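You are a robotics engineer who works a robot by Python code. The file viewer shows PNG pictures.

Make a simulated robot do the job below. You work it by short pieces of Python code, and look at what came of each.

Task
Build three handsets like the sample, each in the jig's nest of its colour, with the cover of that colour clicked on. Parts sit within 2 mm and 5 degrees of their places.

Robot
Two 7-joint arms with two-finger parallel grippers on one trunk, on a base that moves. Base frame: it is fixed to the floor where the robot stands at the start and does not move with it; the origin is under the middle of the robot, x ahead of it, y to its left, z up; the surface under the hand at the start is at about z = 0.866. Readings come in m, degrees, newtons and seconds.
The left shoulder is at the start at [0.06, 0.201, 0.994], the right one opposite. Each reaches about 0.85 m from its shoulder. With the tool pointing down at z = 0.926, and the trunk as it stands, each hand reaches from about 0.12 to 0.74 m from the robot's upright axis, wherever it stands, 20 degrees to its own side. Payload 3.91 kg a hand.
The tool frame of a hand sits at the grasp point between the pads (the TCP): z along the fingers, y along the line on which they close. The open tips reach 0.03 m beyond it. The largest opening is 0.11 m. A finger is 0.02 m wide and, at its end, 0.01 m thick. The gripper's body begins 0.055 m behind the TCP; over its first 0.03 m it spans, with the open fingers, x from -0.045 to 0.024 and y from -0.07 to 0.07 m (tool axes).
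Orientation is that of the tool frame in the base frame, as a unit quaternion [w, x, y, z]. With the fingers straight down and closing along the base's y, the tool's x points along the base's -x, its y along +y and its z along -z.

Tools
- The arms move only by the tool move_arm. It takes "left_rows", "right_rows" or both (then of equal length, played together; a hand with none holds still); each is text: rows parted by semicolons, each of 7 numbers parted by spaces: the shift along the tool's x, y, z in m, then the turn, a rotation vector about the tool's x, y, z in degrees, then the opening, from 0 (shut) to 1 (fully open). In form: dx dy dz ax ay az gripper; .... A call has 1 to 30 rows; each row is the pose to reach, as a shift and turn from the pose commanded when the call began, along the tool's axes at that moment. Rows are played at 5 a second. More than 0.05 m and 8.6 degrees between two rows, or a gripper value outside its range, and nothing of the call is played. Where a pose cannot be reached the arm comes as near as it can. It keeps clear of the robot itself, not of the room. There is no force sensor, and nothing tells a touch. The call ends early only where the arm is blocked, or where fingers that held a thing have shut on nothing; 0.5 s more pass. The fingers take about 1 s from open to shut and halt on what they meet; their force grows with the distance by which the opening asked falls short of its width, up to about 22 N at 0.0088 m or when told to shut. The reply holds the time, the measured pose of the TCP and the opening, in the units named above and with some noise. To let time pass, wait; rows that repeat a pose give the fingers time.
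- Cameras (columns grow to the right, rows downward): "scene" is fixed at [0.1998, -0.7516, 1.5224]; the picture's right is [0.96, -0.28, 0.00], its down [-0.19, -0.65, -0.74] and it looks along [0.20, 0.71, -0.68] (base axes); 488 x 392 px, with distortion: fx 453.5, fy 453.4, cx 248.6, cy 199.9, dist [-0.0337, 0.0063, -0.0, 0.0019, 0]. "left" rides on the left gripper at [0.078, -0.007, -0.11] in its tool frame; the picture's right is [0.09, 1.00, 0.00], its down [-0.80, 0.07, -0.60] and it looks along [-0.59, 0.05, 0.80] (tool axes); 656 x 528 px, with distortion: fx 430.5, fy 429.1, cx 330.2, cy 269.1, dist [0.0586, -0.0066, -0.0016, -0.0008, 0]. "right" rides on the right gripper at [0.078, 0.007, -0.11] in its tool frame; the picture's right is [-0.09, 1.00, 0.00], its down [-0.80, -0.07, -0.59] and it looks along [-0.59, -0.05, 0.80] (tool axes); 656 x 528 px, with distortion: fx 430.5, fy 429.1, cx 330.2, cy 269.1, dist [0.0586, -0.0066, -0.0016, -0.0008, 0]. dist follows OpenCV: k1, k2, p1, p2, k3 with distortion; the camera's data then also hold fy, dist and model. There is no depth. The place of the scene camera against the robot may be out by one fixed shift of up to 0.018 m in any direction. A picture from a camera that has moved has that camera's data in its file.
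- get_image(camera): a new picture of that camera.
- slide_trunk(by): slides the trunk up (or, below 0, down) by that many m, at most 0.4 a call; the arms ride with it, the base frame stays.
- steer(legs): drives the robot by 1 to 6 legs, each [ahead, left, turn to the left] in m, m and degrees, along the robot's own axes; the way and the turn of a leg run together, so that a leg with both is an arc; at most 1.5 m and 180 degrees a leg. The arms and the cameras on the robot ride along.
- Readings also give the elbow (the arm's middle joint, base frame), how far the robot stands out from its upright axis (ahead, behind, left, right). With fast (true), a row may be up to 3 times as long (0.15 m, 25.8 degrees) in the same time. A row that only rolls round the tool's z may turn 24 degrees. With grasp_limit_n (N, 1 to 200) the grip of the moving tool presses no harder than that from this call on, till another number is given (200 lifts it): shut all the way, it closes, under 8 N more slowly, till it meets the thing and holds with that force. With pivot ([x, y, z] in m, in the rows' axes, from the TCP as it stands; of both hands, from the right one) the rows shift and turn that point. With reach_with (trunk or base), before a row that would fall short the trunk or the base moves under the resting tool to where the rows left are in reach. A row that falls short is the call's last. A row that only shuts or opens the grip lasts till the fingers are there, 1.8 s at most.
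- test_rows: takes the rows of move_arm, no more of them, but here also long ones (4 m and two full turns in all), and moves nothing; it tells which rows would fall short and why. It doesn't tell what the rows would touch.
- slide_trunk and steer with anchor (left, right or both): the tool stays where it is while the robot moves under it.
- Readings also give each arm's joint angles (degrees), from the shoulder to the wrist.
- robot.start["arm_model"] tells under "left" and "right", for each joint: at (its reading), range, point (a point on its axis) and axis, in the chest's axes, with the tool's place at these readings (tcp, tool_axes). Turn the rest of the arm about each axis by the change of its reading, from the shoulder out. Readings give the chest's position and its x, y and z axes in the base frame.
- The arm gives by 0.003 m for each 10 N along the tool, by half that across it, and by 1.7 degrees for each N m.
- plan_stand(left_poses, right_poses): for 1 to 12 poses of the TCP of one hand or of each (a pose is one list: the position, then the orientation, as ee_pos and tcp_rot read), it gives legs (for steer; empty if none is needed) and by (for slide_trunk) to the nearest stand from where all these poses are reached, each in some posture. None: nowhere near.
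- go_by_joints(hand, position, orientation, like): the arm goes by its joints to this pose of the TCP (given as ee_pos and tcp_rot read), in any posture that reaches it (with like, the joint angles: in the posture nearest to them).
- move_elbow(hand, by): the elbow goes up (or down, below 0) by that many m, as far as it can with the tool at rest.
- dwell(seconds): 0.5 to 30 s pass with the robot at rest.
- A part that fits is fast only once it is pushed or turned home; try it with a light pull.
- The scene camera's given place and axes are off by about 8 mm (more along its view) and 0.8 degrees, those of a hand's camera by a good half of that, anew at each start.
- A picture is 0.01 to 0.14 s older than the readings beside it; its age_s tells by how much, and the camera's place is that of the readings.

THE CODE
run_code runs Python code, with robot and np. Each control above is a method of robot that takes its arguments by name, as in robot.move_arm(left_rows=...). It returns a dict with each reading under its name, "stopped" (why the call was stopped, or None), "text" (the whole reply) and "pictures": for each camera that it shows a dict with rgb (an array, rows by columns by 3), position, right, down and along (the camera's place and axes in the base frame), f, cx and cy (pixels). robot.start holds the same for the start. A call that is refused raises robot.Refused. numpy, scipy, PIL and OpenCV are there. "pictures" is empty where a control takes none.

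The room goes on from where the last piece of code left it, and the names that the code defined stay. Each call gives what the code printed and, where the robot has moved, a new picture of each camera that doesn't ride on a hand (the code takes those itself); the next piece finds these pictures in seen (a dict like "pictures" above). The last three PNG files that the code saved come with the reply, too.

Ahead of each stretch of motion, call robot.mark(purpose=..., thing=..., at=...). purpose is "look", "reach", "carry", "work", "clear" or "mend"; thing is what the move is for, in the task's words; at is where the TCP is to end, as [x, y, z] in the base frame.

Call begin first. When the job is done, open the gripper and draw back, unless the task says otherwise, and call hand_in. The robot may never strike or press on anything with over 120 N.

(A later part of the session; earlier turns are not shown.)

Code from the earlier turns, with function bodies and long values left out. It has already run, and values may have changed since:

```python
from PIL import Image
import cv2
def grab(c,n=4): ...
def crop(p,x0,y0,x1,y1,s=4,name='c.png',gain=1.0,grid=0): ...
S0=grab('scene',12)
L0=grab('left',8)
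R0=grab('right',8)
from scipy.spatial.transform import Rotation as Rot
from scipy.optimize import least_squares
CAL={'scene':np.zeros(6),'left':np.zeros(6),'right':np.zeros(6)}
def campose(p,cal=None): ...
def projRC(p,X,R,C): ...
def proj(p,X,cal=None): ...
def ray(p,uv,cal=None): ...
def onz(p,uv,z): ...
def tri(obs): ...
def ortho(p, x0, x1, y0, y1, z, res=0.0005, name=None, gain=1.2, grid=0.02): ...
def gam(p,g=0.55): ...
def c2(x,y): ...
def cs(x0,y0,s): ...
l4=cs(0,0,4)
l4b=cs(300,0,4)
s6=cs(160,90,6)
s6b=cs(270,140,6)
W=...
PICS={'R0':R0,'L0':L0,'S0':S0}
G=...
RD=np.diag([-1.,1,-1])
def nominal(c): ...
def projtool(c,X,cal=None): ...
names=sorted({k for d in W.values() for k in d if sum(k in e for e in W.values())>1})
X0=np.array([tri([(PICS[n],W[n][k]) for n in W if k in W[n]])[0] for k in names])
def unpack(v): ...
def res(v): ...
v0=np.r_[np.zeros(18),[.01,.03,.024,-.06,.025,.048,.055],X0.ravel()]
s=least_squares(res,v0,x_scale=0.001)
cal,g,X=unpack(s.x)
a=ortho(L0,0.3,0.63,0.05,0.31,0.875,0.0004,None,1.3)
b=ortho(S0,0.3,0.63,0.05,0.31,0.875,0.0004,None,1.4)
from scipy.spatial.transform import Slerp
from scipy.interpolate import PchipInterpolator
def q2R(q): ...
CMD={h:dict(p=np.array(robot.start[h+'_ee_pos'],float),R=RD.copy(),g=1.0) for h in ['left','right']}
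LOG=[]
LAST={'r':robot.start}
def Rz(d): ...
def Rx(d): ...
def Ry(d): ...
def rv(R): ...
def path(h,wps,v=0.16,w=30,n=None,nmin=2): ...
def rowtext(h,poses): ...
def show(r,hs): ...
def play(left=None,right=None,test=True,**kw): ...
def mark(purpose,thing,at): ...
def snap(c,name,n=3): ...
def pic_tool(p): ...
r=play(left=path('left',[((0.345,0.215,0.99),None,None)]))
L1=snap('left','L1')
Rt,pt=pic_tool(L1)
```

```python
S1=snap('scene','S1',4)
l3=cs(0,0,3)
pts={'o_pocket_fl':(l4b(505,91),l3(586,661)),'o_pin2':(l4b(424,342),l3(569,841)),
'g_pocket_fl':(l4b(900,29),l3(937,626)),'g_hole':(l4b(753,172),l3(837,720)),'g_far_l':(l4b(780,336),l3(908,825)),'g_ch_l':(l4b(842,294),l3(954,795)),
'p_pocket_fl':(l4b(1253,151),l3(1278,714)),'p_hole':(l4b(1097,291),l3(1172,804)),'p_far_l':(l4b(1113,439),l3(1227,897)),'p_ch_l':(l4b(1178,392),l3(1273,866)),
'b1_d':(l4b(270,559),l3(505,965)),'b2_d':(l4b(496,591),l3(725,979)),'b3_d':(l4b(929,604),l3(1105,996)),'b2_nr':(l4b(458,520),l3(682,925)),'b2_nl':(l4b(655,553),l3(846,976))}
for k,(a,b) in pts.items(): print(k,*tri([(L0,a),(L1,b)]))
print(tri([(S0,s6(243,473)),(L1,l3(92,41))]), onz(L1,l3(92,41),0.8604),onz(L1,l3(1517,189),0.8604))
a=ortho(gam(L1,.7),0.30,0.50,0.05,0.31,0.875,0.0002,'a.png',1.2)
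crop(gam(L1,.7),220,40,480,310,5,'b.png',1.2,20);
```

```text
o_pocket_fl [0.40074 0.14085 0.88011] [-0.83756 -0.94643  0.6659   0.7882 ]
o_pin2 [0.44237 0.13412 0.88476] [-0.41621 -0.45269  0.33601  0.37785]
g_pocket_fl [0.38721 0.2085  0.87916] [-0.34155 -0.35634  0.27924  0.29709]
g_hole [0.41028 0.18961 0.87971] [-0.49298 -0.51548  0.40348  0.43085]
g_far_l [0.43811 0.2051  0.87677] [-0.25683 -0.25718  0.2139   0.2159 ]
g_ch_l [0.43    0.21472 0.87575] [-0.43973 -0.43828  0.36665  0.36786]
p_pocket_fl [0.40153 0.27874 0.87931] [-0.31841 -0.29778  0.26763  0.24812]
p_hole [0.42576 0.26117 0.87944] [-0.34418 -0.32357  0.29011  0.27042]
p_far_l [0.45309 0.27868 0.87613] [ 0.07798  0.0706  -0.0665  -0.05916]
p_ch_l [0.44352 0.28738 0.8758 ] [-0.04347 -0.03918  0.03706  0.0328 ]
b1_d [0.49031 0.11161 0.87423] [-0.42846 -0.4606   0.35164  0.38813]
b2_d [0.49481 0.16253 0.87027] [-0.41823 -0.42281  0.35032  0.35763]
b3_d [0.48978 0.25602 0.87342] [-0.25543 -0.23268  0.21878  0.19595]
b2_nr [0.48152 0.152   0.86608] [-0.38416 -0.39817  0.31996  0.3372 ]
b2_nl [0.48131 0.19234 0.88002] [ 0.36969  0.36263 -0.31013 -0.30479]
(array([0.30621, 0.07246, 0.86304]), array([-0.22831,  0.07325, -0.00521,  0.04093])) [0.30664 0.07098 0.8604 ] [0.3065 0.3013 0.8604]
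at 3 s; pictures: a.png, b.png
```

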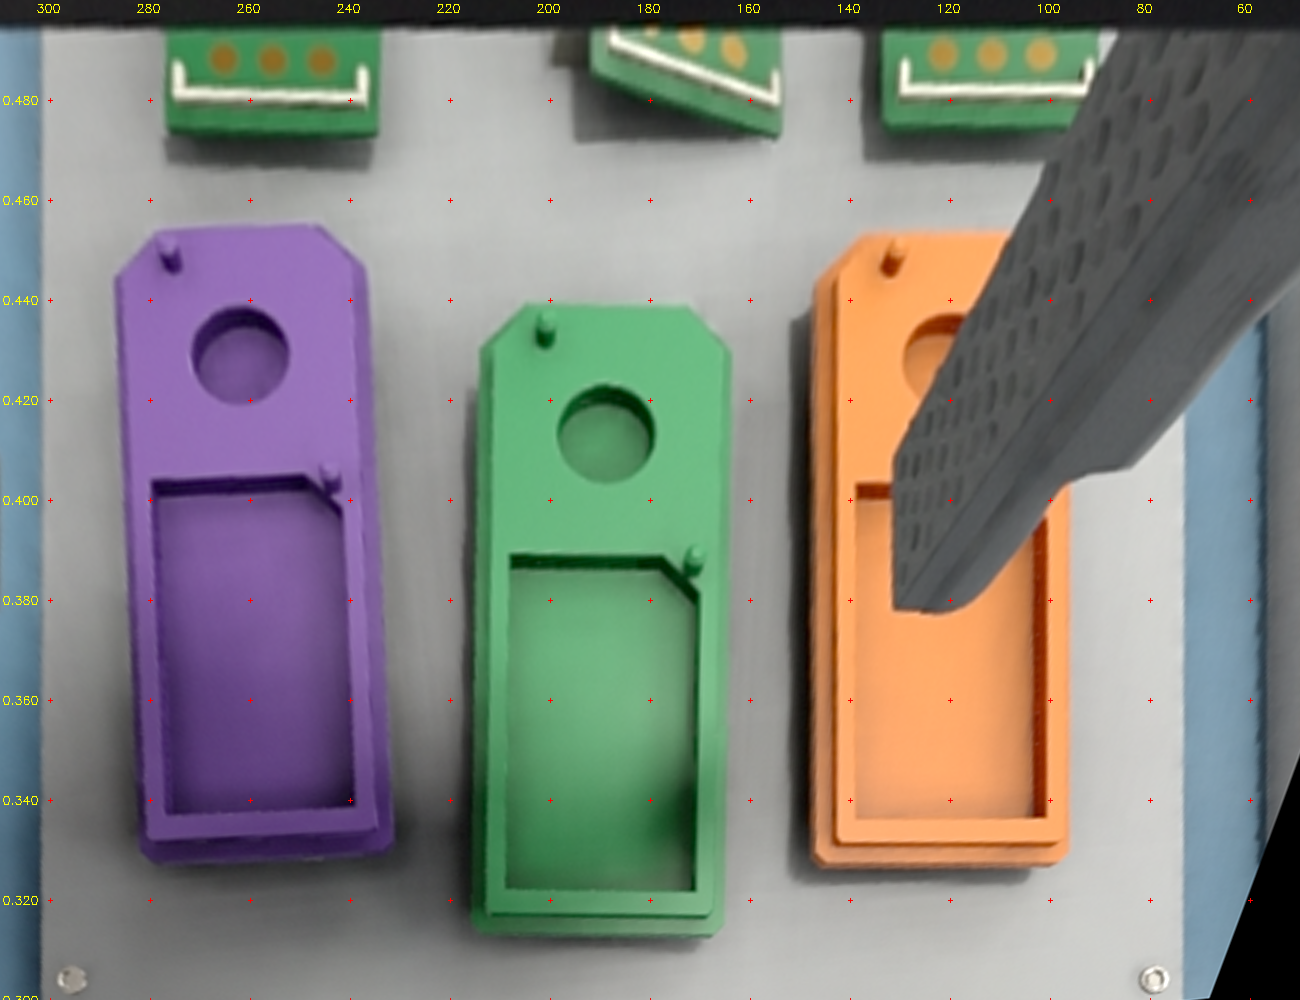

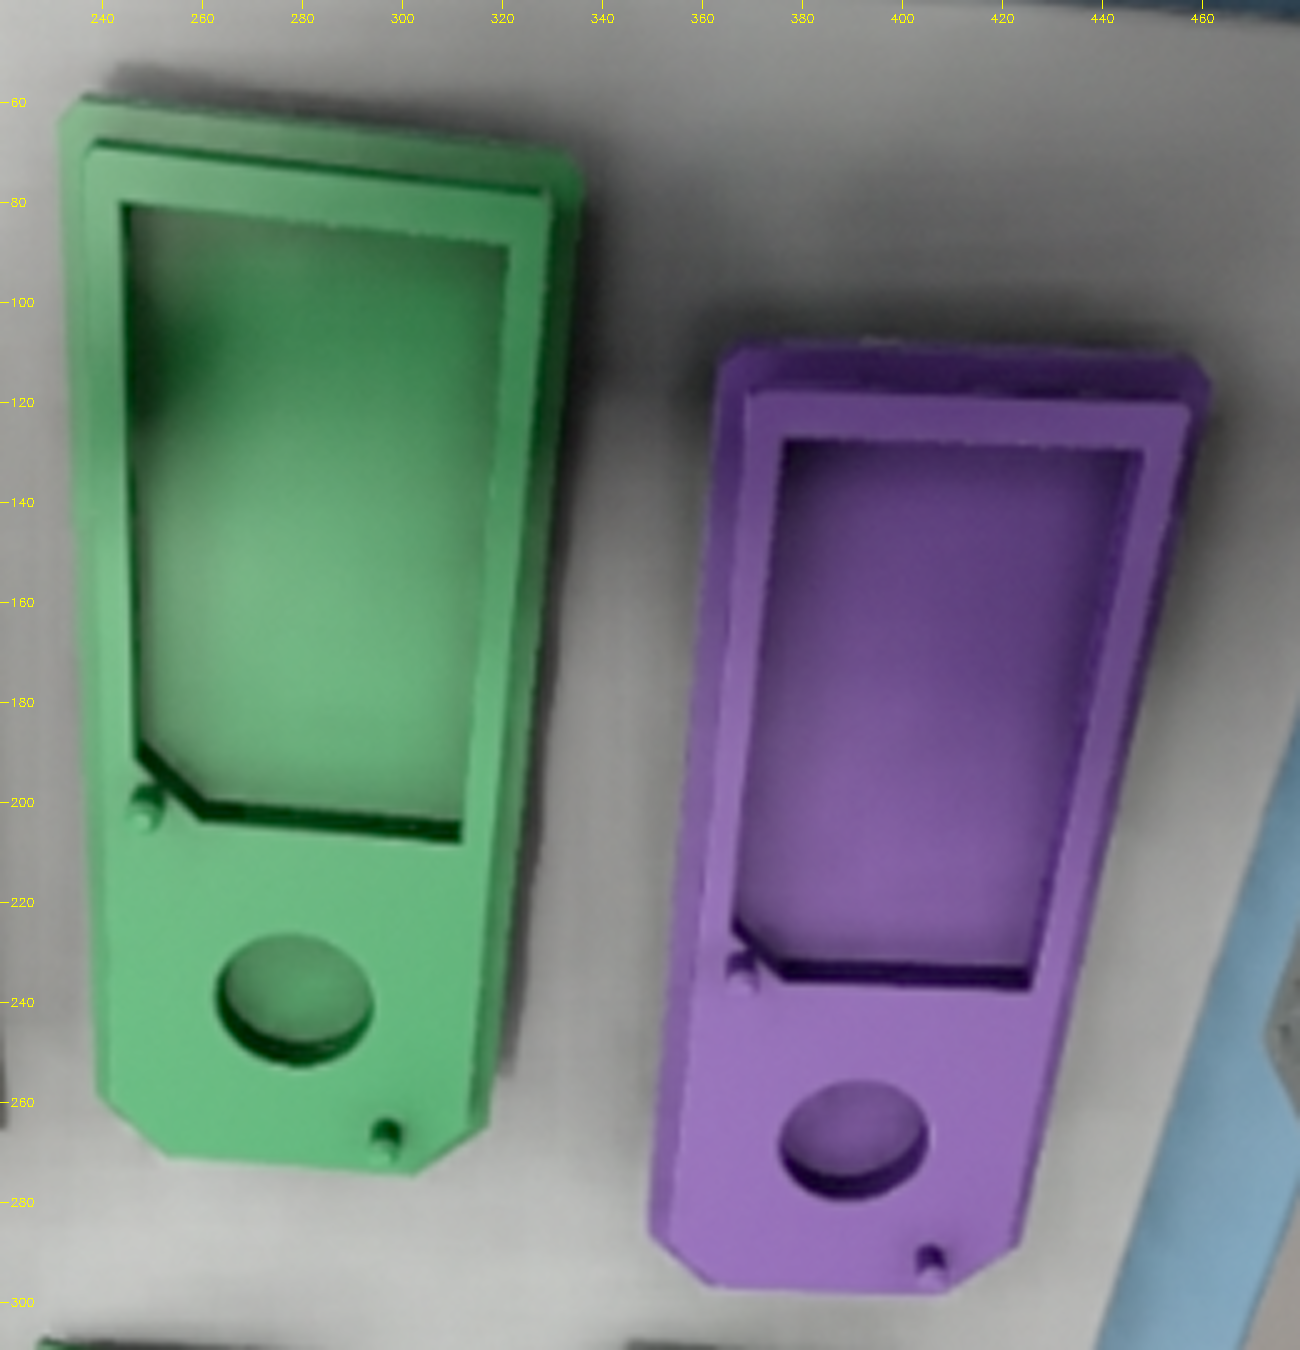

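```python
from scipy.ndimage import map_coordinates, gaussian_filter1d
# all model dimensions in mm; poses: x,y,z (mm), roll,pitch,yaw (deg)
V={}; PRI={}
def setv(k,v,s=None):
    V[k]=float(v)
    if s is not None: PRI[k]=(float(v),s)
AX=['x','y','z','r','p','w']
OBJ={}
def addobj(n,model,pose,sig=(5,5,3,5,5,5),hand=None):
    OBJ[n]=dict(model=model,hand=hand)
    for a,v,s in zip(AX,pose,sig): setv(n+'.'+a,v,s)
def pose6(n): return np.array([V[n+'.'+a] for a in AX])
def eul(r,p,w):
    r,p,w=np.radians([r,p,w]); cr,sr,cp,sp,cw,sw=np.cos(r),np.sin(r),np.cos(p),np.sin(p),np.cos(w),np.sin(w)
    return np.array([[cw*cp,cw*sp*sr-sw*cr,cw*sp*cr+sw*sr],[sw*cp,sw*sp*sr+cw*cr,sw*sp*cr-cw*sr],[-sp,cp*sr,cp*cr]])
def T6(v): T=np.eye(4); T[:3,:3]=eul(*v[3:]); T[:3,3]=v[:3]; return T
def v6(T): return np.r_[T[:3,3],Rot.from_matrix(T[:3,:3]).as_euler('xyz',degrees=True)]
def hand_T(R,p):
    """hand frame H: at the finger tips, axes like the base when the tool points down; mm"""
    T=np.eye(4); T[:3,:3]=R@RD; T[:3,3]=(np.array(p)+R[:,2]*0.03)*1000; return T
def tool_of(T):
    R=T[:3,:3]@RD; return T[:3,3]/1000-R[:,2]*0.03,R
def picH(p):
    if 'H0' not in p: p['H0']=hand_T(*pic_tool(p))
    a=pose6(p['name']); T=p['H0'].copy(); T[:3,:3]=eul(*a[3:])@T[:3,:3]; T[:3,3]+=a[:3]; return T
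NOM={c:nominal(c) for c in ['left','right']}
def camH(c):
    Rn,Cn=NOM[c]; a=pose6('cal_'+c); T=np.eye(4)
    T[:3,:3]=RD@Rn@eul(*a[3:]); T[:3,3]=RD@(Cn*1000+Rn@a[:3]-[0,0,30]); return T
def camT(p):
    if p['cam']=='scene':
        if 'T0' not in p:
            R=np.stack([p['right'],p['down'],p['along']],1); U,_,Vt=np.linalg.svd(R); T=np.eye(4); T[:3,:3]=U@Vt; T[:3,3]=p['position']*1000; p['T0']=T
        return p['T0']@T6(pose6('cal_scene'))
    return picH(p)@camH(p['cam'])
def campose(p,cal=None):
    T=camT(p); return T[:3,:3],T[:3,3]/1000
for c in CAL:
    for a,v,s in zip(AX,np.r_[CAL[c][3:]*1000,np.degrees(CAL[c][:3])],[12]*3+[.8]*3 if c=='scene' else [4]*3+[.45]*3):
        V['cal_%s.%s'%(c,a)]=v; PRI['cal_%s.%s'%(c,a)]=(0,s)
def regpic(p):
    if p['cam']!='scene':
        for a,s in zip(AX,[.7]*3+[.06]*3): setv(p['name']+'.'+a,0,s)
S0['name']='S0'
for p in PICS.values(): regpic(p)
def snap(c,name,n=3):
    p=grab(c,n); PICS[name]=p; p['name']=name
    if c!='scene':
        p['cmd']=dict(CMD[c]); p['w']=LAST['r'][c+'_grip_width']; p['ee']=np.array(LAST['r'][c+'_ee_pos'])
    regpic(p); return p
def objT(n,p=None):
    T=T6(pose6(n)); o=OBJ[n]
    if o.get('parent'): return objT(o['parent'],p)@T
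    return picH(p)@T if o['hand'] else T
def xf(T,X): return np.asarray(X,float)@T[:3,:3].T+T[:3,3]
def pj(p,X):
    T=camT(p); return projRC(p,X,T[:3,:3],T[:3,3])
def rect(x0,x1,y0,y1): return [(x0,y0),(x1,y0),(x1,y1),(x0,y1)]
def outline(hl,hw,cf,cn): return [(-hl+cn,-hw),(hl-cf,-hw),(hl,-hw+cf),(hl,hw-cf),(hl-cf,hw),(-hl+cn,hw),(-hl,hw-cn),(-hl,-hw+cn)]
def poly(name,pts,z,vis=0,closed=True,skip=()):
    # counter-clockwise for solids; vis: 0 always, 1 only where the side face is seen, -1 only where it is not
    n=len(pts); return [(name+str(i),'L',(*pts[i],z),(*pts[(i+1)%n],z),vis) for i in range(n if closed else n-1) if i not in skip]
def circ(name,x,y,z,r,vis=0): return [(name,'C',(x,y,z),(r,0,0),vis)]   # r<0: a hole
MODEL={}; OCC={}
def epts(E,idx,s):
    A=np.array([e[2] for e in E],float)[idx]; B=np.array([e[3] for e in E],float)[idx]; c=np.array([e[1]=='C' for e in E])[idx]
    X=A+(B-A)*s[:,None]
    if c.any():
        a=2*np.pi*s[c]; r=B[c,0]; X[c]=A[c]+np.c_[abs(r)*np.cos(a),r*np.sin(a),0*a]
    return X
def gripmask(p,pad=3):
    m=np.zeros(p['rgb'].shape[:2],np.uint8)
    if p['cam']=='scene': return m
    T=camH(p['cam']); f=lambda X: projRC(p,np.array(X,float),T[:3,:3],T[:3,3]); h=p['w']*500
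    for s in (-1,1):
        for z0,z1,t0,t1 in ((0,26,10,10),(24,70,17,17)):
            X=[(x,s*(h+y*t),z) for x in (-10,10) for y in (0,1) for z,t in ((z0,t0),(z1,t1))]
            cv2.fillConvexPoly(m,cv2.convexHull(np.round(f(X)).astype(np.int32)),1)
    e=(318,355) if p['cam']=='left' else (364,318)
    cv2.fillConvexPoly(m,np.array([[0,e[0]],[656,e[1]],[656,528],[0,528]],np.int32),1)
    return cv2.dilate(m,np.ones((2*pad+1,2*pad+1),np.uint8))
def inpoly(P,pts,margin):
    c=np.array(pts,np.float32).reshape(-1,1,2)
    return np.array([cv2.pointPolygonTest(c,(float(a),float(b)),True)>-margin for a,b in P[:,:2]],bool)
def samples(p,n,occ=(),step=3,only=None,excl=()):
    E=MODEL[OBJ[n]['model']](p); T=objT(n,p); C=camT(p)[:3,3]; idx=[];ss=[]
    for i,e in enumerate(E):
        if only and not e[0].startswith(tuple(only)): continue
        if excl and e[0].startswith(tuple(excl)): continue
        u=pj(p,xf(T,epts(E,np.full(9,i),np.linspace(0,1,9)))); L=np.linalg.norm(np.diff(u,axis=0),axis=1).sum()
        if not np.isfinite(L): continue
        if e[1]=='C': k=int(min(60,max(8,L/step))); s=(np.arange(k)+.5)/k
        elif L>5: k=int(min(60,max(1,(L-4)/step))); s=2/L+(np.arange(k)+.5)/k*(1-4/L)
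        else: continue
        idx+=[i]*k; ss+=list(s)
    idx=np.array(idx,int); ss=np.array(ss)
    X=epts(E,idx,ss); t=epts(E,idx,ss+1e-4)-X; t/=np.linalg.norm(t,axis=1,keepdims=True)
    Cl=xf(np.linalg.inv(T),C); face=((Cl-X)*np.c_[t[:,1],-t[:,0],0*ss]).sum(1)/np.linalg.norm(Cl-X,axis=1); vis=np.array([e[4] for e in E])[idx]
    Xw=xf(T,X); uv=pj(p,Xw); tu=pj(p,xf(T,X+t*.1))-uv; tu/=np.linalg.norm(tu,axis=1,keepdims=True)
    H,Wd=p['rgb'].shape[:2]; Yc=xf(np.linalg.inv(camT(p)),Xw)
    ok=((vis==0)|(vis*face>0))&(uv[:,0]>4)&(uv[:,0]<Wd-5)&(uv[:,1]>4)&(uv[:,1]<H-5)&(Yc[:,2]>0.6*np.linalg.norm(Yc,axis=1))
    if OBJ[n]['model']!='fingers':
        m=gripmask(p); ok[ok]&=m[uv[ok,1].round().astype(int),uv[ok,0].round().astype(int)]==0
    for o in set([n,*occ]):
        if OBJ[o]['model'] not in OCC: continue
        Ti=np.linalg.inv(objT(o,p)); Xo=xf(Ti,Xw); Co=xf(Ti,C)
        for pts,z,holes in OCC[OBJ[o]['model']]():
            k=np.where(ok&(Xo[:,2]<z-0.3))[0]
            if not len(k): continue
            Q=Xo[k]+(Co-Xo[k])*((z-Xo[k,2])/(Co[2]-Xo[k,2]))[:,None]; mg=0.0 if o==n else 1.3
            hit=inpoly(Q,pts,mg)
            for hp in holes: hit&=~inpoly(Q,hp,-mg)
            ok[k[hit]]=False
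    return E,idx[ok],ss[ok],uv[ok],tu[ok]
OBS={}; PTS=[]
def measure(pn,n,rng=3,thr=3.0,occ=(),only=None,excl=()):
    p=PICS[pn]; E,idx,ss,uv,tu=samples(p,n,occ,2 if p['cam']=='scene' else 3,only,excl); nu=np.c_[tu[:,1],-tu[:,0]]
    if len(idx)==0: OBS.pop((pn,n),None); return 0
    if 'spl' not in p:
        from scipy.ndimage import spline_filter
        p['spl']=[spline_filter(p['rgb'][...,k].astype(float),3).astype(np.float32) for k in range(3)]
    d=np.arange(-rng-1.5,rng+1.51,0.25)
    Q=uv[:,None,None]+nu[:,None,None]*d[None,:,None,None]+tu[:,None,None]*np.array([-1,0,1.])[None,None,:,None]
    I=np.stack([map_coordinates(c,[Q[...,1],Q[...,0]],order=3,prefilter=False,mode='nearest').mean(2) for c in p['spl']],-1)
    g=np.linalg.norm(gaussian_filter1d(I,1.6,axis=1,order=1),axis=-1)*4
    pk=np.zeros_like(g,bool); pk[:,1:-1]=(g[:,1:-1]>=g[:,:-2])&(g[:,1:-1]>g[:,2:]); pk&=(abs(d)<=rng)[None]&(g>thr)
    sc=np.where(pk,np.sqrt(g)*np.exp(-0.5*(d/(0.7*rng))**2)[None],0); j=sc.argmax(1); ok=sc.max(1)>0; j=np.clip(j,1,len(d)-2); i=np.arange(len(j))
    a,b,c=g[i,j-1],g[i,j],g[i,j+1]; off=d[j]+0.25*0.5*(a-c)/np.minimum(a-2*b+c,-1e-9)
    m=uv+nu*off[:,None]; cnt=np.bincount(idx[ok],minlength=len(E))[idx]
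    w=np.minimum(1,b/12)/0.25/np.sqrt(np.maximum(1,cnt/4))
    OBS[(pn,n)]=dict(idx=idx[ok],s=ss[ok],m=m[ok],n=nu[ok],w=w[ok],opt=dict(occ=occ,only=only,excl=excl,thr=thr)); return ok.sum()
def eres(key):
    o=OBS[key]; p=PICS[key[0]]; E=MODEL[OBJ[key[1]]['model']](p)
    return ((pj(p,xf(objT(key[1],p),epts(E,o['idx'],o['s'])))-o['m'])*o['n']).sum(1)
def expand(free):
    out=[]
    for f in free:
        if ':' in f: a,b=f.split(':'); out+=[a+'.'+x for x in b]
        elif f in V: out.append(f)
        else: out+=[k for k in V if k.startswith(f+'.')]
    return list(dict.fromkeys(out))
def deps(key):
    p=PICS[key[0]]; s={key[0],'cal_'+p['cam'],OBJ[key[1]]['model']}; n=key[1]
    while n: s.add(n); n=OBJ[n].get('parent')
    return s
SD={}
def solve(keys,free,it=4,extra=None,c=0.5):
    keys=[k for k in keys if k in OBS and len(OBS[k]['s'])]; F=expand(free); D={k:deps(k) for k in keys}
    for _ in range(it):
        A=np.zeros((len(F),len(F))); b=np.zeros(len(F))
        for k in keys+([None] if extra else []):
            fn=(lambda:eres(k)) if k else extra
            r=fn(); w=OBS[k]['w']/np.sqrt(1+(r/c)**2) if k else np.ones(len(r))
            js=[j for j,f in enumerate(F) if k is None or f.split('.')[0] in D[k]]
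            if not js: continue
            J=np.zeros((len(r),len(js)))
            for q,j in enumerate(js):
                V[F[j]]+=1e-3; J[:,q]=(fn()-r)/1e-3*w; V[F[j]]-=1e-3
            A[np.ix_(js,js)]+=J.T@J; b[js]+=J.T@(r*w)
        for j,f in enumerate(F):
            m,s=PRI.get(f,(V[f],10)); A[j,j]+=1/s**2; b[j]+=(V[f]-m)/s**2
        dx=-np.linalg.solve(A,b)
        for j,f in enumerate(F): V[f]+=dx[j]
    SD.update(zip(F,np.sqrt(np.diag(np.linalg.inv(A)))))
def fit(keys,free,rngs=(4,2.5,1.5),also=(),extra=None,**kw):
    for rg in rngs:
        for k in keys: measure(*k,rng=rg,**{**(OBS[k]['opt'] if k in OBS else {}),**kw})
        solve(list(keys)+list(also),free,extra=extra,c=max(0.4,rg/4))
def rep(*names):
    for n in names:
        print(n,' '.join('%s=%.2f(%.2f)'%(k.split('.')[1],V[k],SD.get(k,0)) for k in V if k.startswith(n+'.')))
def rms(keys): print({k:(len(OBS[k]['s']),round(float(np.median(abs(eres(k)))),2)) for k in keys if k in OBS and len(OBS[k]['s'])})
def overlay(pn,objs,name='a.png',s=None,box=None,g=0.7,pts=False,occ=(),maxw=1500):
    p=PICS[pn]; U=[samples(p,n,occ,1.5)[3] for n in objs]; allu=np.vstack(U); H,Wd=p['rgb'].shape[:2]
    if box is None: box=[int(max(0,allu[:,0].min()-14)),int(max(0,allu[:,1].min()-14)),int(min(Wd,allu[:,0].max()+14)),int(min(H,allu[:,1].max()+14))]
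    if s is None: s=int(max(2,min(9,maxw//(box[2]-box[0]),1100//(box[3]-box[1]))))
    a=crop(gam(p,g),*box,s,None,1.1,20)
    for n,u in zip(objs,U):
        for q in u: cv2.circle(a,tuple(np.round(((q-box[:2]+.5)*s-.5)*8).astype(int)),8,(255,0,0),-1,cv2.LINE_AA,3)
        if pts and (pn,n) in OBS:
            for q in OBS[(pn,n)]['m']: cv2.circle(a,tuple(np.round(((q-box[:2]+.5)*s-.5)*8).astype(int)),8,(0,255,255),-1,cv2.LINE_AA,3)
    if name: Image.fromarray(a).save(name)
    return a
def side(ims,name):
    h=max(i.shape[0] for i in ims); Image.fromarray(np.hstack([np.pad(i,((0,h-i.shape[0]),(0,4),(0,0))) for i in ims])).save(name)
class NS:
    def __init__(s,m): s.m=m+'.'
    def __getattr__(s,k): return V[s.m+k]
def dims(m,**kw):
    for k,(v,s) in kw.items(): setv(m+'.'+k,v,s)
# ---- jig: origin at the middle nest's centre on the plate
dims('jig',pitch=(80,.3),rl=(40,1),rw=(20,1),sx0=(-87,2),sx1=(-75,2),sw=(25,1),h=(2.5,1),il=(63.6,1),iw=(25.6,1),cf=(8.3,1),ol=(71,2),ow=(33,1),e=(41,2),dx=(0,.01))
def m_jig(p):
    d=NS('jig'); E=[]
    for k in (-1,0,1):
        y=k*d.pitch; sh=lambda P:[(a+d.dx,b+y) for a,b in P]; t='pog'[k+1]
        E+=poly('r'+t,rect(-d.rl,d.rl,y-d.rw,y+d.rw),0)+poly('s'+t,rect(d.sx0,d.sx1,y-d.sw,y+d.sw),0)
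        near=sh([(-d.ol,d.ow),(-d.ol,-d.ow),(-d.e,-d.ow),(-d.e,-d.iw),(-d.il,-d.iw),(-d.il,d.iw),(-d.e,d.iw),(-d.e,d.ow)])
        far=sh([(d.ol,-d.ow),(d.ol,d.ow),(d.e,d.ow),(d.e,d.iw),(d.il-d.cf,d.iw),(d.il,d.iw-d.cf),(d.il,-d.iw+d.cf),(d.il-d.cf,-d.iw),(d.e,-d.iw),(d.e,-d.ow)])
        E+=poly('bn'+t,near,d.h)+poly('bf'+t,far,d.h)+poly('bln'+t,near,0,1)+poly('blf'+t,far,0,1)
    return E
MODEL['jig']=m_jig; addobj('J','jig',(381,-79.5,868,0,0,0),(5,5,3,.03,.03,1))
# ---- shell: origin at the centre of its top face
dims('shell',hl=(60,2),hw=(22,1),cf=(7,2),cn=(1,1),fl=(63,1),fw=(25,1),fcf=(8,1),fcn=(3,1),fz=(-4.5,2),bz=(-6.5,2),px0=(-55,2),px1=(11,2),pw=(18.5,1),pc=(7,2),pz=(-4.5,2),sx=(35,2),sr=(9.6,1),sz=(-4.5,2))
def pocket(d): return [(d.px0,-d.pw),(d.px0,d.pw),(d.px1,d.pw),(d.px1,-d.pw+d.pc),(d.px1-d.pc,-d.pw)]
def ring(x,y,r): return [(x+r*np.cos(a),y+r*np.sin(a)) for a in np.linspace(0,2*np.pi,24,endpoint=False)]
def m_shell(p):
    d=NS('shell'); fl=outline(d.fl,d.fw,d.fcf,d.fcn)
    return poly('t',outline(d.hl,d.hw,d.cf,d.cn),0)+poly('f',fl,d.fz,-1)+poly('b',fl,d.bz,1)+poly('p',pocket(d),0)+poly('q',pocket(d),d.pz,1)+circ('s',d.sx,0,0,-d.sr)+circ('u',d.sx,0,d.sz,-d.sr,1)
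def o_shell():
    d=NS('shell'); h=[pocket(d),ring(d.sx,0,d.sr)]; fl=outline(d.fl,d.fw,d.fcf,d.fcn)
    return [(outline(d.hl,d.hw,d.cf,d.cn),0,h),(fl,d.fz,h),(fl,d.bz,[])]
MODEL['shell']=m_shell; OCC['shell']=o_shell
sg=(5,5,3,.3,.3,3)
addobj('shP','shell',(391,259.3,879,0,0,2.3),sg); addobj('shG','shell',(375.8,190,879,0,0,-.7),sg); addobj('shO','shell',(389.6,122.5,879,0,0,0),sg)
K=[('L1',n) for n in ('shP','shG','shO')]
fit(K,['shP','shG','shO','shell']); K+=[('L0',n) for n in ('shP','shG','shO')]
fit(K,['shP','shG','shO','shell','L1'],(2,1.5,1.2)); rep('shP','shG','shO','shell','L1'); rms(K)
overlay('L1',['shP','shG','shO'],'a.png',4)
KJ=[('R0','J'),('L0','J'),('S0','J')]
fit(KJ,['J','jig','cal_scene','L0'],(3,2,1.5)); rep('J','jig','L0','cal_scene'); rms(KJ)
overlay('R0',['J'],'b.png',5);
```

```text
shP x=391.87(0.10) y=259.45(0.50) z=880.22(0.94) r=-0.03(0.15) p=-0.25(0.12) w=2.54(0.06)
shG x=376.65(0.07) y=190.32(0.32) z=880.13(0.94) r=0.40(0.17) p=-0.27(0.14) w=-0.66(0.06)
shO x=390.65(0.10) y=122.89(0.15) z=880.14(0.94) r=0.24(0.17) p=-0.34(0.12) w=0.13(0.06)
shell hl=59.00(0.16) hw=22.18(0.07) cf=6.43(0.10) cn=1.00(1.00) fl=62.17(0.18) fw=25.02(0.08) fcf=9.35(0.09) fcn=2.53(0.12) fz=-3.88(0.13) bz=-5.53(0.27) px0=-54.49(0.16) px1=10.77(0.06) pw=18.65(0.06) pc=7.20(0.07) pz=-5.69(0.10) sx=33.99(0.11) sr=9.50(0.04) sz=-5.66(0.14)
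L1 x=1.79(0.28) y=0.46(0.37) z=-1.43(0.39) r=0.02(0.05) p=-0.00(0.06) w=0.04(0.03)
{('L1', 'shP'): (486, 0.14), ('L1', 'shG'): (563, 0.17), ('L1', 'shO'): (380, 0.2), ('L0', 'shP'): (246, 0.21), ('L0', 'shG'): (179, 0.22), ('L0', 'shO'): (207, 0.13)}
J x=380.90(0.30) y=-79.66(0.26) z=867.64(0.77) r=0.01(0.03) p=-0.02(0.03) w=0.18(0.02)
jig pitch=80.36(0.15) rl=40.14(0.08) rw=20.01(0.05) sx0=-87.97(0.17) sx1=-75.16(0.15) sw=25.09(0.06) h=3.46(0.06) il=63.27(0.12) iw=25.92(0.05) cf=9.48(0.07) ol=70.92(0.14) ow=32.79(0.06) e=41.66(0.09) dx=0.00(0.01)
L0 x=-0.11(0.33) y=-0.93(0.52) z=-1.54(0.28) r=0.00(0.05) p=0.02(0.06) w=0.15(0.03)
cal_scene x=-3.04(1.60) y=-5.36(1.57) z=-15.06(1.41) r=-0.50(0.09) p=-0.36(0.09) w=-0.16(0.06)
{('R0', 'J'): (917, 0.15), ('L0', 'J'): (406, 0.14), ('S0', 'J'): (391, 0.22)}
at 3 s; pictures: a.png, b.png
```

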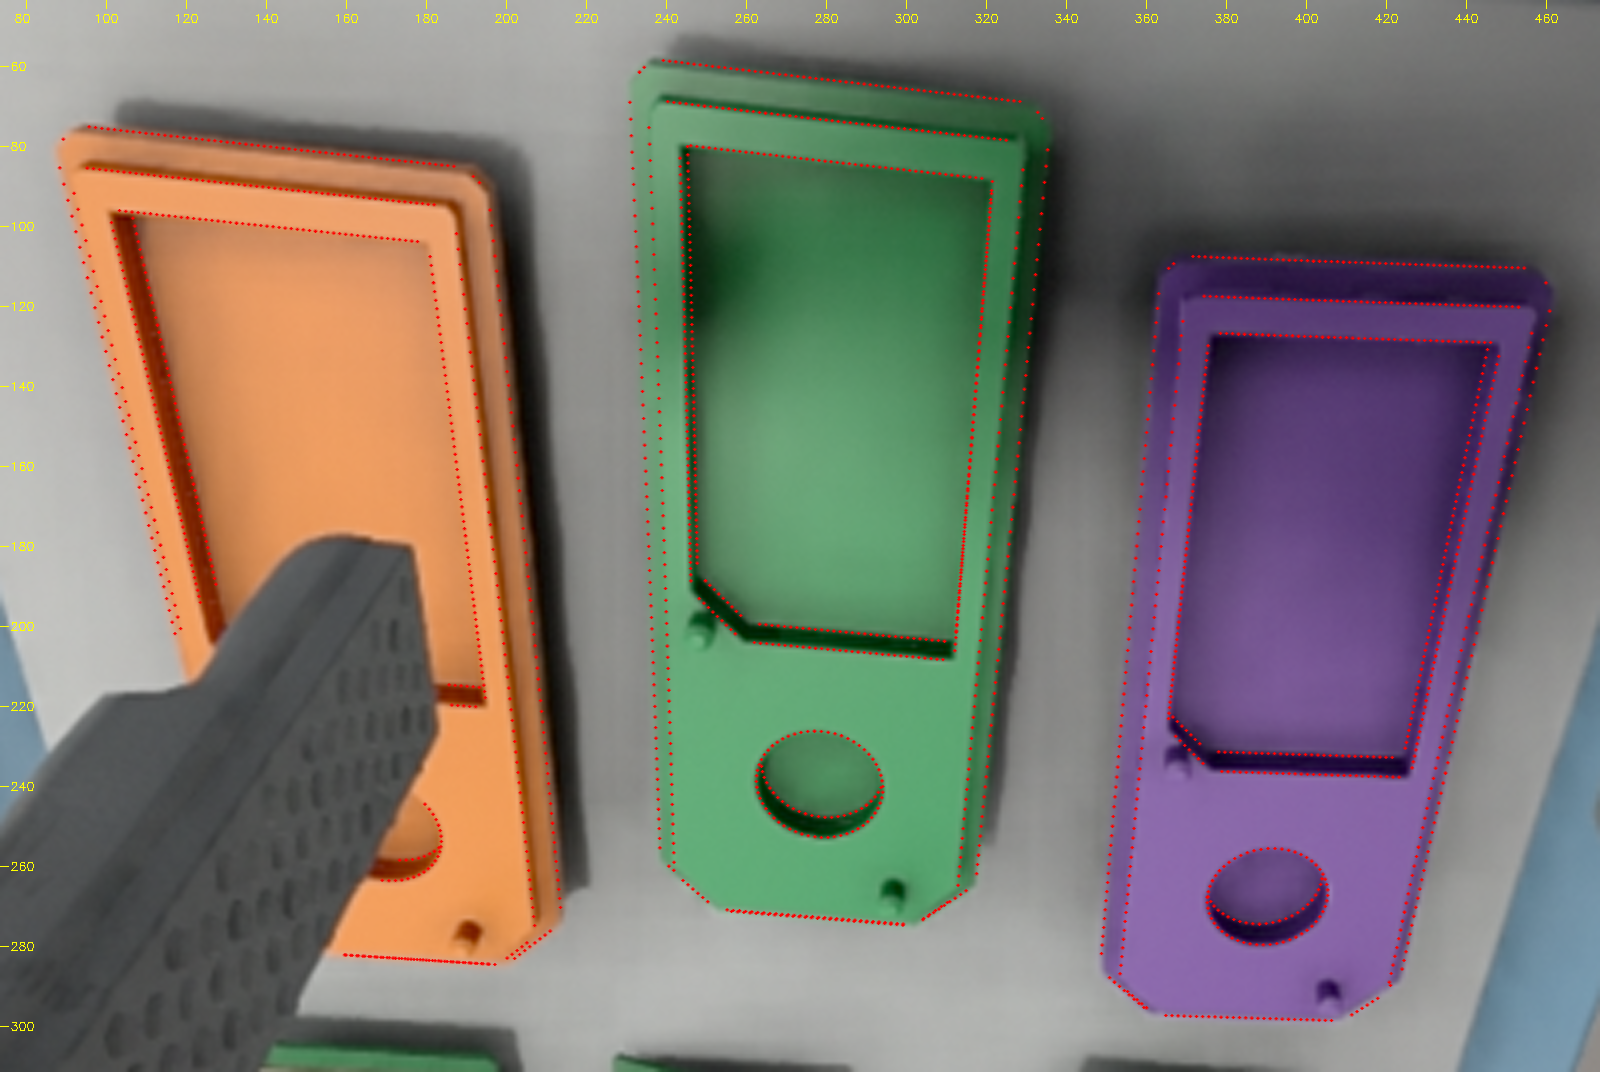

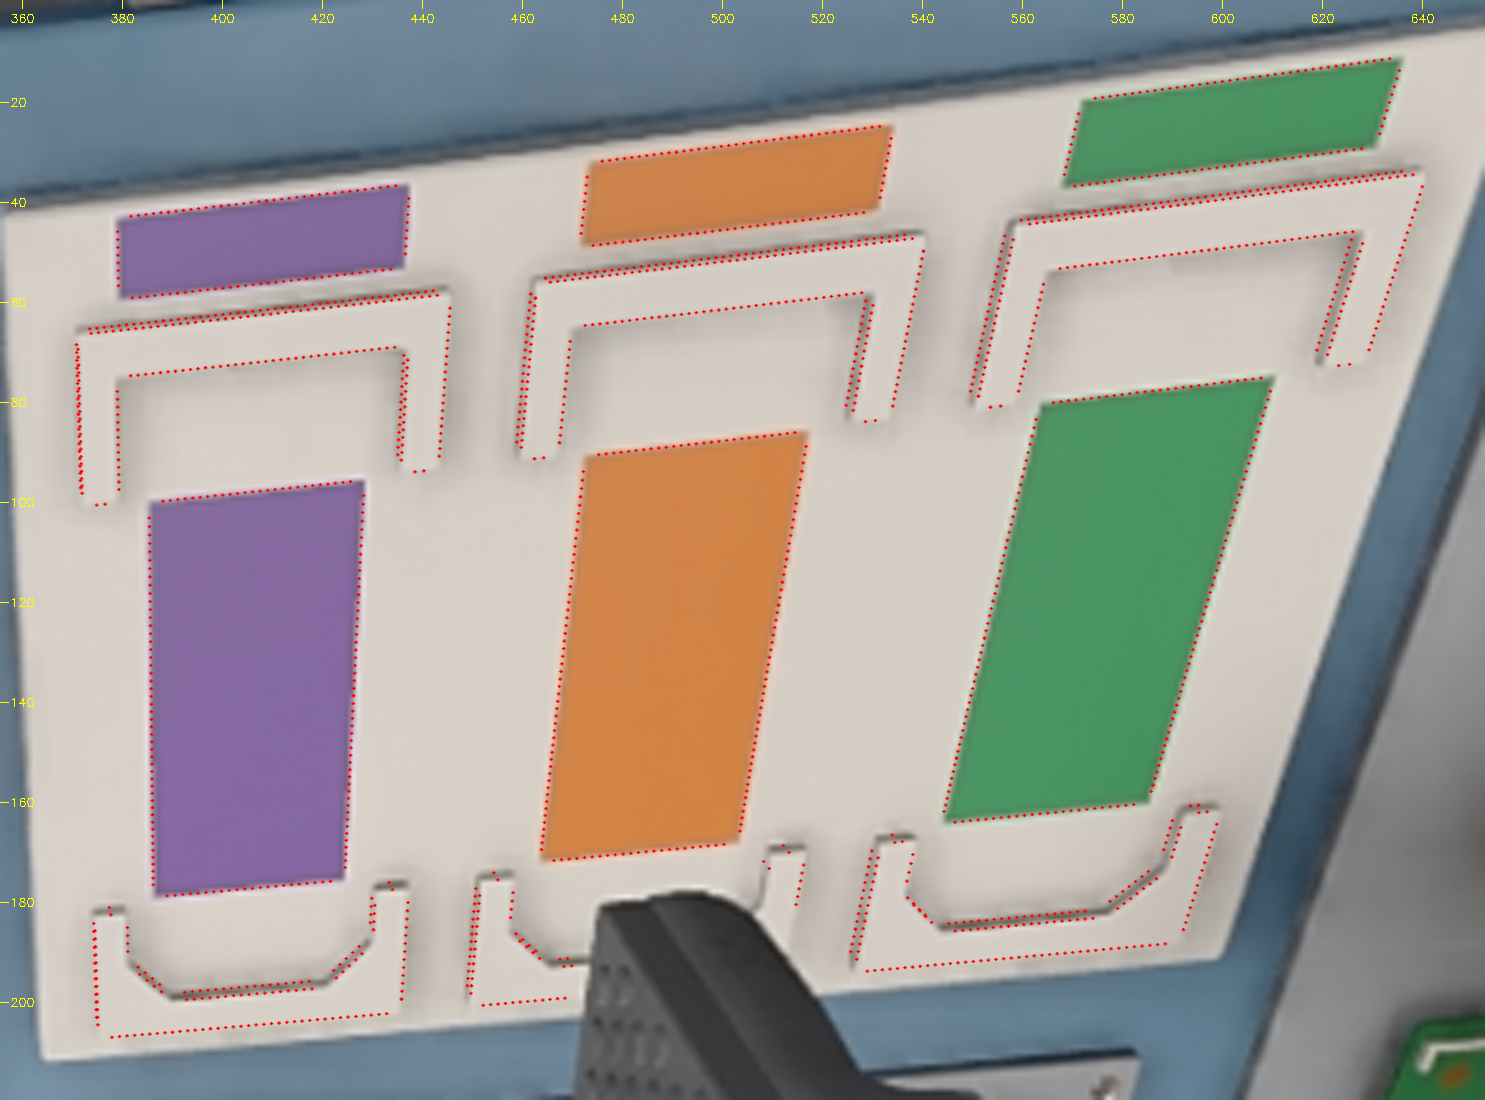

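```python
def HT(x,y,z,w=0,r=0,p=0): return T6(np.array([x,y,z,r,p,w],float))
def wp(T,g=None):
    p,R=tool_of(T); return (p,R,None if g is None else g/1000)
def curH(h): return hand_T(CMD[h]['R'],CMD[h]['p'])
def up(T,dz,dx=0,dy=0): T=T.copy(); T[:3,3]+=[dx,dy,dz]; return T
T=HT(384,259,897,2.5)
mark('reach','purple shell',tool_of(up(T,-25))[0])
play(left=path('left',[wp(T,64)]))
L2=snap('left','L2'); print(v6(picH(L2)))
dims('fingers',xn=(-9.4,.5),xf=(9.4,.5),dw=(0,.15),z=(0,.01))
def m_fingers(p):
    d=NS('fingers'); h=p['w']*500+d.dw; E=[]
    for s in (-1,1):
        E+=[('tip','L',(d.xn,s*h,d.z),(d.xf,s*h,d.z),0),('far','L',(d.xf,s*h,d.z),(d.xf,s*h,60),0),('near','L',(d.xn,s*h,d.z),(d.xn,s*h,60),0),('end','L',(d.xn,s*h,d.z),(d.xn,s*(h+3),d.z),0)]
    return E
MODEL['fingers']=m_fingers; addobj('F','fingers',(0,)*6,hand=True)
for n in ['L0','L1','L2','R0']: measure(n,'F',1.5,thr=1.5)
overlay('L2',['F','shP','shG'],'a.png',4,box=[140,0,520,350],pts=True)
overlay('L1',['F'],'b.png',pts=True);
```

```text
left t 4.4 cmd [0.384 0.259 0.927] err mm [-1.   0.3  0.4] rot [-0.24  0.34  0.02] w 0.0636 stopped None
[382.69818 260.25012 898.17236  -0.12613   0.23043   2.34167]
at 4 s; pictures: scene, a.png, b.png
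```

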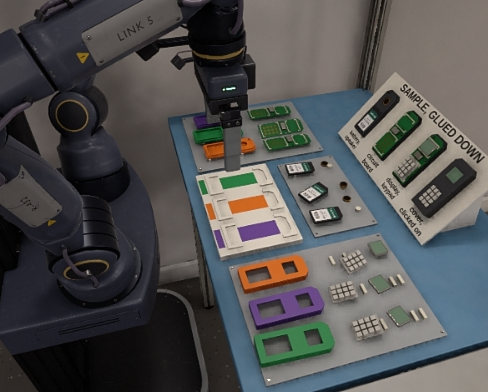

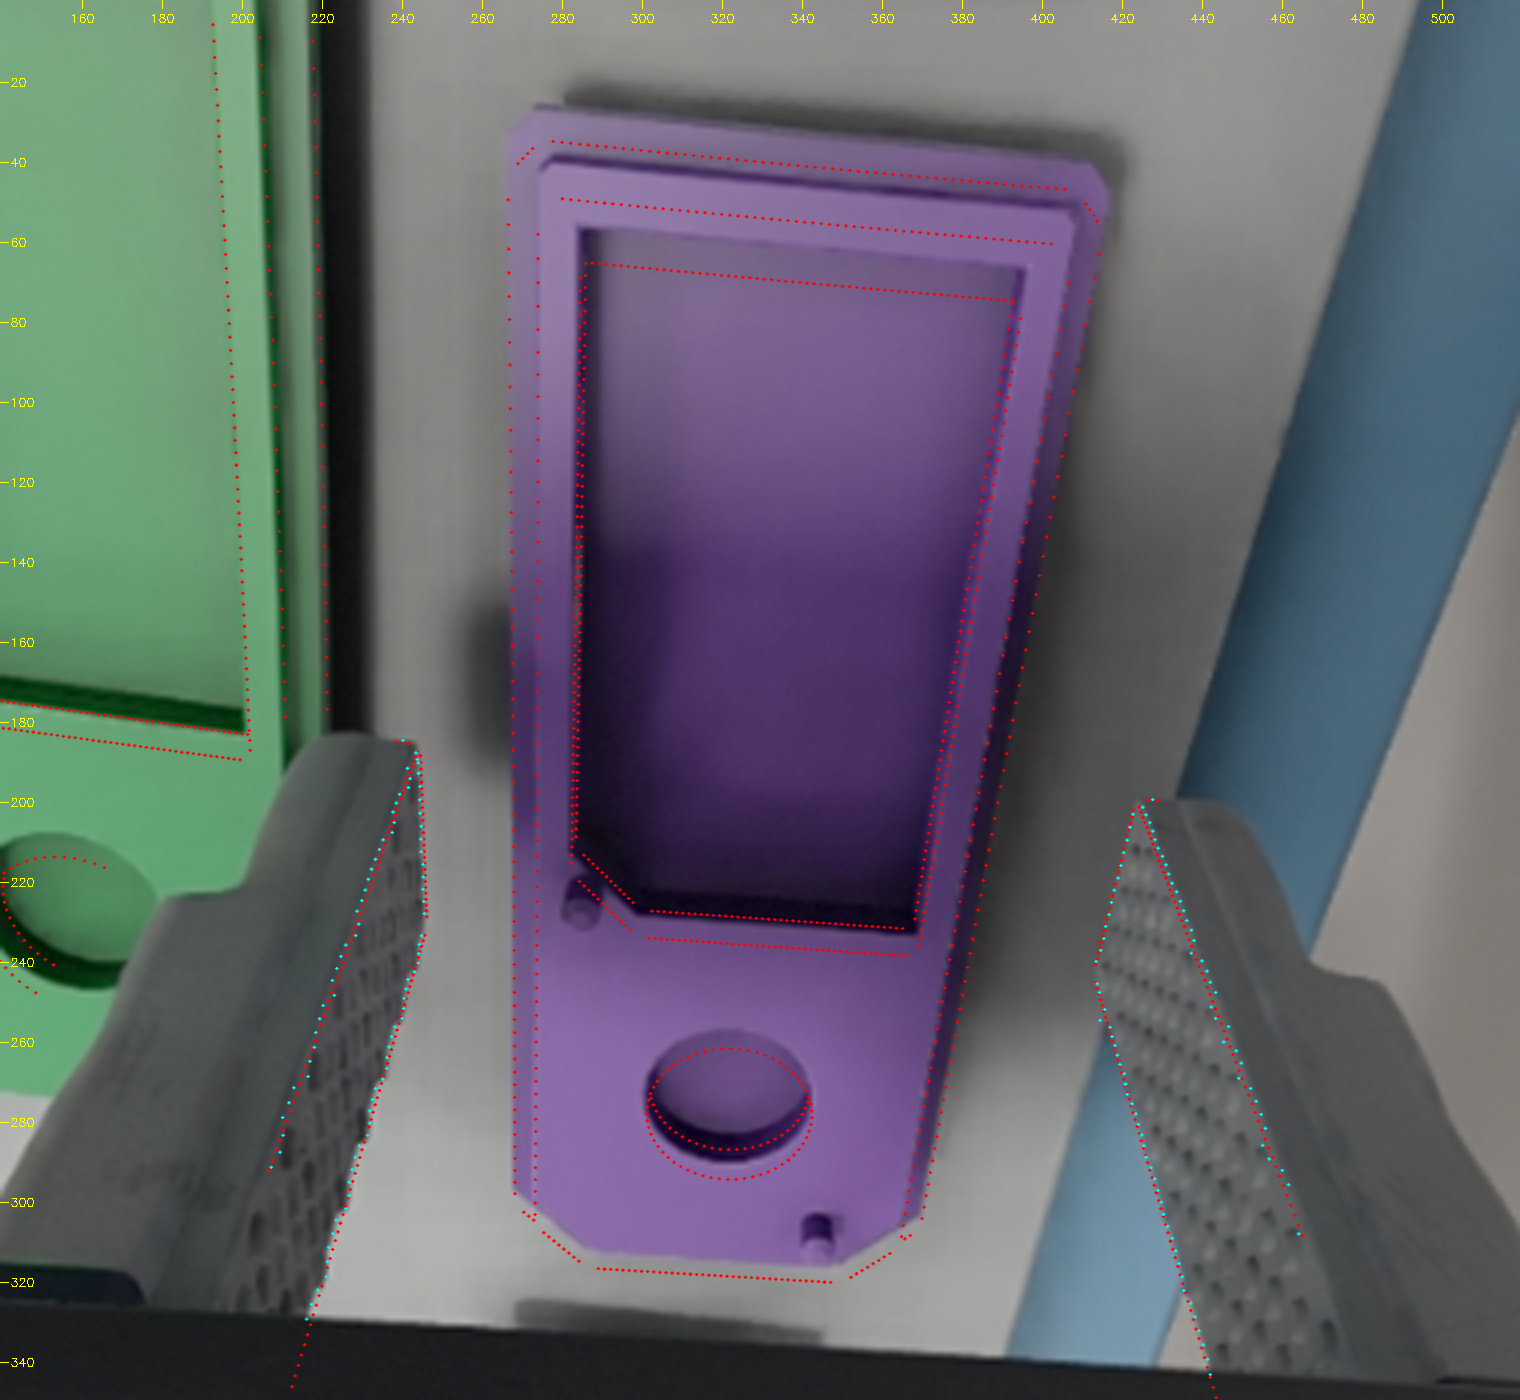

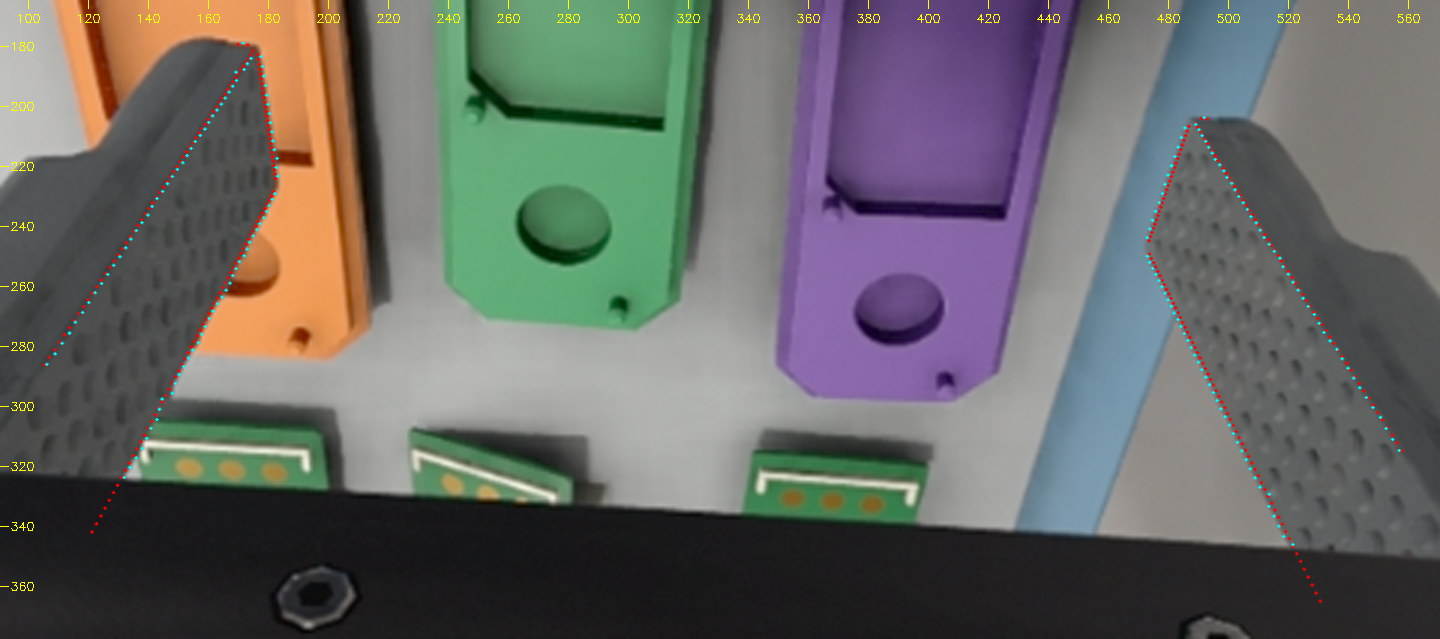

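```python
def m_fingers(p):
    d=NS('fingers'); h=p['w']*500+d.dw; E=[]
    for s in (-1,1):
        E+=[('tip','L',(d.xn,s*h,d.z),(d.xf,s*h,d.z),0),('far','L',(d.xf,s*h,d.z),(d.xf,s*h,48),0),('near','L',(d.xn,s*h,d.z),(d.xn,s*h,64),0),('end','L',(d.xn,s*h,d.z),(d.xn,s*(h+3),d.z),0)]
    return E
MODEL['fingers']=m_fingers
dims('trays',l0=(-80,3),l1=(234,3),l2=(146,3),l3=(386,3),m0=(107,3),m1=(246,3),m2=(-120,3),m3=(120,3),r0=(-79,3),r1=(237,3),r2=(-386,3),r3=(-146,3),z=(-8,2))
def m_trays(p):
    d=NS('trays'); return poly('l',rect(d.l0,d.l1,d.l2,d.l3),d.z)+poly('m',rect(d.m0,d.m1,d.m2,d.m3),d.z)+poly('r',rect(d.r0,d.r1,d.r2,d.r3),d.z)
MODEL['trays']=m_trays; addobj('TR','trays',(0,)*6); OBJ['TR']['parent']='J'
dims('scr',x=(-22.7,3),z=(91.8,3),y1=(25,3),y2=(45.5,3))
def screws():
    d=NS('scr'); r=[]
    for c in G:
        T=camH(c); r.append((projRC(L0,[[d.x,y,d.z] for y in (-d.y2,-d.y1,d.y1,d.y2)],T[:3,:3],T[:3,3])-[G[c][k] for k in ('s1','s2','s3','s4')]).ravel()/0.6)
    return np.concatenate(r)
V['L2.x']=-0; 
def coarse(pn,objs,var,rx=5,ry=5,st=1.0,**kw):
    p=PICS[pn]; a=cv2.GaussianBlur(p['rgb'],(0,0),1.0); gx=cv2.Sobel(a,-1,1,0); gy=cv2.Sobel(a,-1,0,1)
    S=[(n,samples(p,n,**kw)) for n in objs]; S=[(n,epts(s[0],s[1],s[2]),s[4]) for n,s in S if len(s[1])]
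    x0,y0=V[var+'.x'],V[var+'.y']; best=(-1,0,0); H,Wd=a.shape[:2]
    for dx in np.arange(-rx,rx+.01,st/2):
        for dy in np.arange(-ry,ry+.01,st/2):
            V[var+'.x'],V[var+'.y']=x0+dx,y0+dy; sc=0
            for n,X,tu in S:
                u=pj(p,xf(objT(n,p),X)).round().astype(int); i,j=u[:,1].clip(0,H-1),u[:,0].clip(0,Wd-1)
                sc+=np.sqrt(np.linalg.norm(gx[i,j]*tu[:,1:2]-gy[i,j]*tu[:,0:1],axis=1)).sum()
            if sc>best[0]: best=(sc,dx,dy)
    V[var+'.x'],V[var+'.y']=x0+best[1],y0+best[2]; return best[1:]
print(coarse('L2',['shP','shG'],'L2'))
fit([('L2','shP'),('L2','shG')],['L2'],(3,2,1.2))
for n in ['L0','L2','R0']: measure(n,'F',1.5,thr=1.5)
OBS.pop(('L1','F'))
fit([(n,'TR') for n in ['L0','L1','L2','R0','S0']],['trays'],(5,3,2))
ALL=list(OBS); FREE=['cal_left','cal_right','cal_scene','L0','L1','L2','R0','J','jig','shell','shP','shG','shO','trays','fingers','scr']
ex=lambda: np.r_[screws(),(V['fingers.xn']+V['fingers.xf'])/0.05]
fit(ALL,FREE,(1.5,1.2,1.2),extra=ex); rep(*FREE); rms(ALL)
for n in ['L0','L1','L2','R0']:
    p=PICS[n]; print(n,(v6(picH(p))-v6(hand_T(p['cmd']['R'],p['cmd']['p']))).round(2))
overlay('L2',['F','shP','shG','TR'],'a.png',3,box=[40,0,560,350],pts=False)
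crop(gam(L2,.7),150,60,260,200,8,'b.png',1.1,20);
```

```text
(np.float64(2.5), np.float64(0.5))
cal_left x=-1.29(0.10) y=-0.01(0.14) z=-1.87(0.20) r=0.04(0.05) p=0.13(0.04) w=0.19(0.03)
cal_right x=2.96(0.13) y=-1.50(0.15) z=-2.81(0.18) r=-0.31(0.06) p=0.10(0.04) w=0.25(0.03)
cal_scene x=-6.02(1.16) y=-7.76(1.07) z=-15.78(1.37) r=-0.46(0.05) p=-0.34(0.06) w=-0.02(0.05)
L0 x=-0.89(0.38) y=-0.67(0.40) z=-0.03(0.37) r=-0.04(0.04) p=-0.02(0.05) w=-0.03(0.04)
L1 x=0.32(0.38) y=-0.06(0.40) z=-1.59(0.37) r=0.10(0.04) p=0.01(0.05) w=0.01(0.04)
L2 x=0.95(0.38) y=0.11(0.43) z=-0.45(0.39) r=-0.03(0.05) p=-0.03(0.05) w=0.06(0.04)
R0 x=-0.20(0.45) y=0.65(0.54) z=1.36(0.45) r=0.05(0.04) p=0.00(0.05) w=0.01(0.05)
J x=378.21(0.43) y=-79.22(0.41) z=872.02(0.56) r=-0.00(0.03) p=0.02(0.03) w=0.05(0.04)
jig pitch=80.22(0.11) rl=40.00(0.07) rw=19.97(0.04) sx0=-87.66(0.14) sx1=-74.89(0.12) sw=25.05(0.06) h=3.48(0.06) il=62.99(0.10) iw=25.87(0.04) cf=9.35(0.06) ol=70.69(0.11) ow=32.75(0.05) e=41.51(0.08) dx=0.00(0.01)
shell hl=59.02(0.10) hw=22.22(0.04) cf=6.89(0.07) cn=0.99(1.00) fl=62.30(0.11) fw=25.08(0.06) fcf=9.26(0.08) fcn=2.38(0.08) fz=-4.16(0.10) bz=-4.84(0.20) px0=-54.63(0.10) px1=10.73(0.04) pw=18.71(0.04) pc=7.22(0.05) pz=-5.66(0.10) sx=34.00(0.07) sr=9.55(0.03) sz=-5.69(0.14)
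shP x=389.15(0.42) y=259.05(0.44) z=881.88(0.56) r=0.28(0.12) p=-0.07(0.10) w=2.56(0.05)
shG x=373.95(0.41) y=189.83(0.39) z=881.75(0.56) r=0.39(0.13) p=-0.13(0.11) w=-0.61(0.06)
shO x=388.14(0.41) y=122.23(0.36) z=881.36(0.56) r=0.18(0.16) p=-0.22(0.12) w=0.14(0.07)
trays l0=-79.92(0.20) l1=235.39(0.37) l2=145.62(0.21) l3=386.00(0.55) m0=105.56(0.17) m1=245.51(0.38) m2=-120.15(0.20) m3=119.83(0.19) r0=-79.78(0.17) r1=235.64(0.38) r2=-386.16(0.56) r3=-145.96(0.23) z=-8.75(0.15)
fingers xn=-9.74(0.04) xf=9.74(0.04) dw=0.61(0.06) z=-0.00(0.01)
scr x=-22.74(0.34) z=93.43(0.31) y1=25.30(0.16) y2=46.08(0.28)
{('L1', 'shP'): (476, 0.15), ('L1', 'shG'): (559, 0.16), ('L1', 'shO'): (360, 0.1), ('L0', 'shP'): (231, 0.24), ('L0', 'shG'): (160, 0.31), ('L0', 'shO'): (214, 0.2), ('R0', 'J'): (916, 0.14), ('L0', 'J'): (405, 0.12), ('S0', 'J'): (389, 0.21), ('L0', 'F'): (181, 0.22), ('L2', 'F'): (167, 0.22), ('R0', 'F'): (176, 0.21), ('L2', 'shP'): (628, 0.22), ('L2', 'shG'): (359, 0.12), ('L0', 'TR'): (299, 0.08), ('L1', 'TR'): (111, 0.1), ('L2', 'TR'): (24, 0.36), ('R0', 'TR'): (360, 0.09), ('S0', 'TR'): (529, 0.07)}
L0 [ 0.34  0.8   0.39 -0.05 -0.03 -0.02]
L1 [-0.65  0.86  1.11  0.08  0.08 -0.01]
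L2 [-0.35  1.36  0.72 -0.16  0.2  -0.1 ]
R0 [-0.23 -0.1   0.14  0.    0.02  0.06]
at 4 s; pictures: a.png, b.png
```

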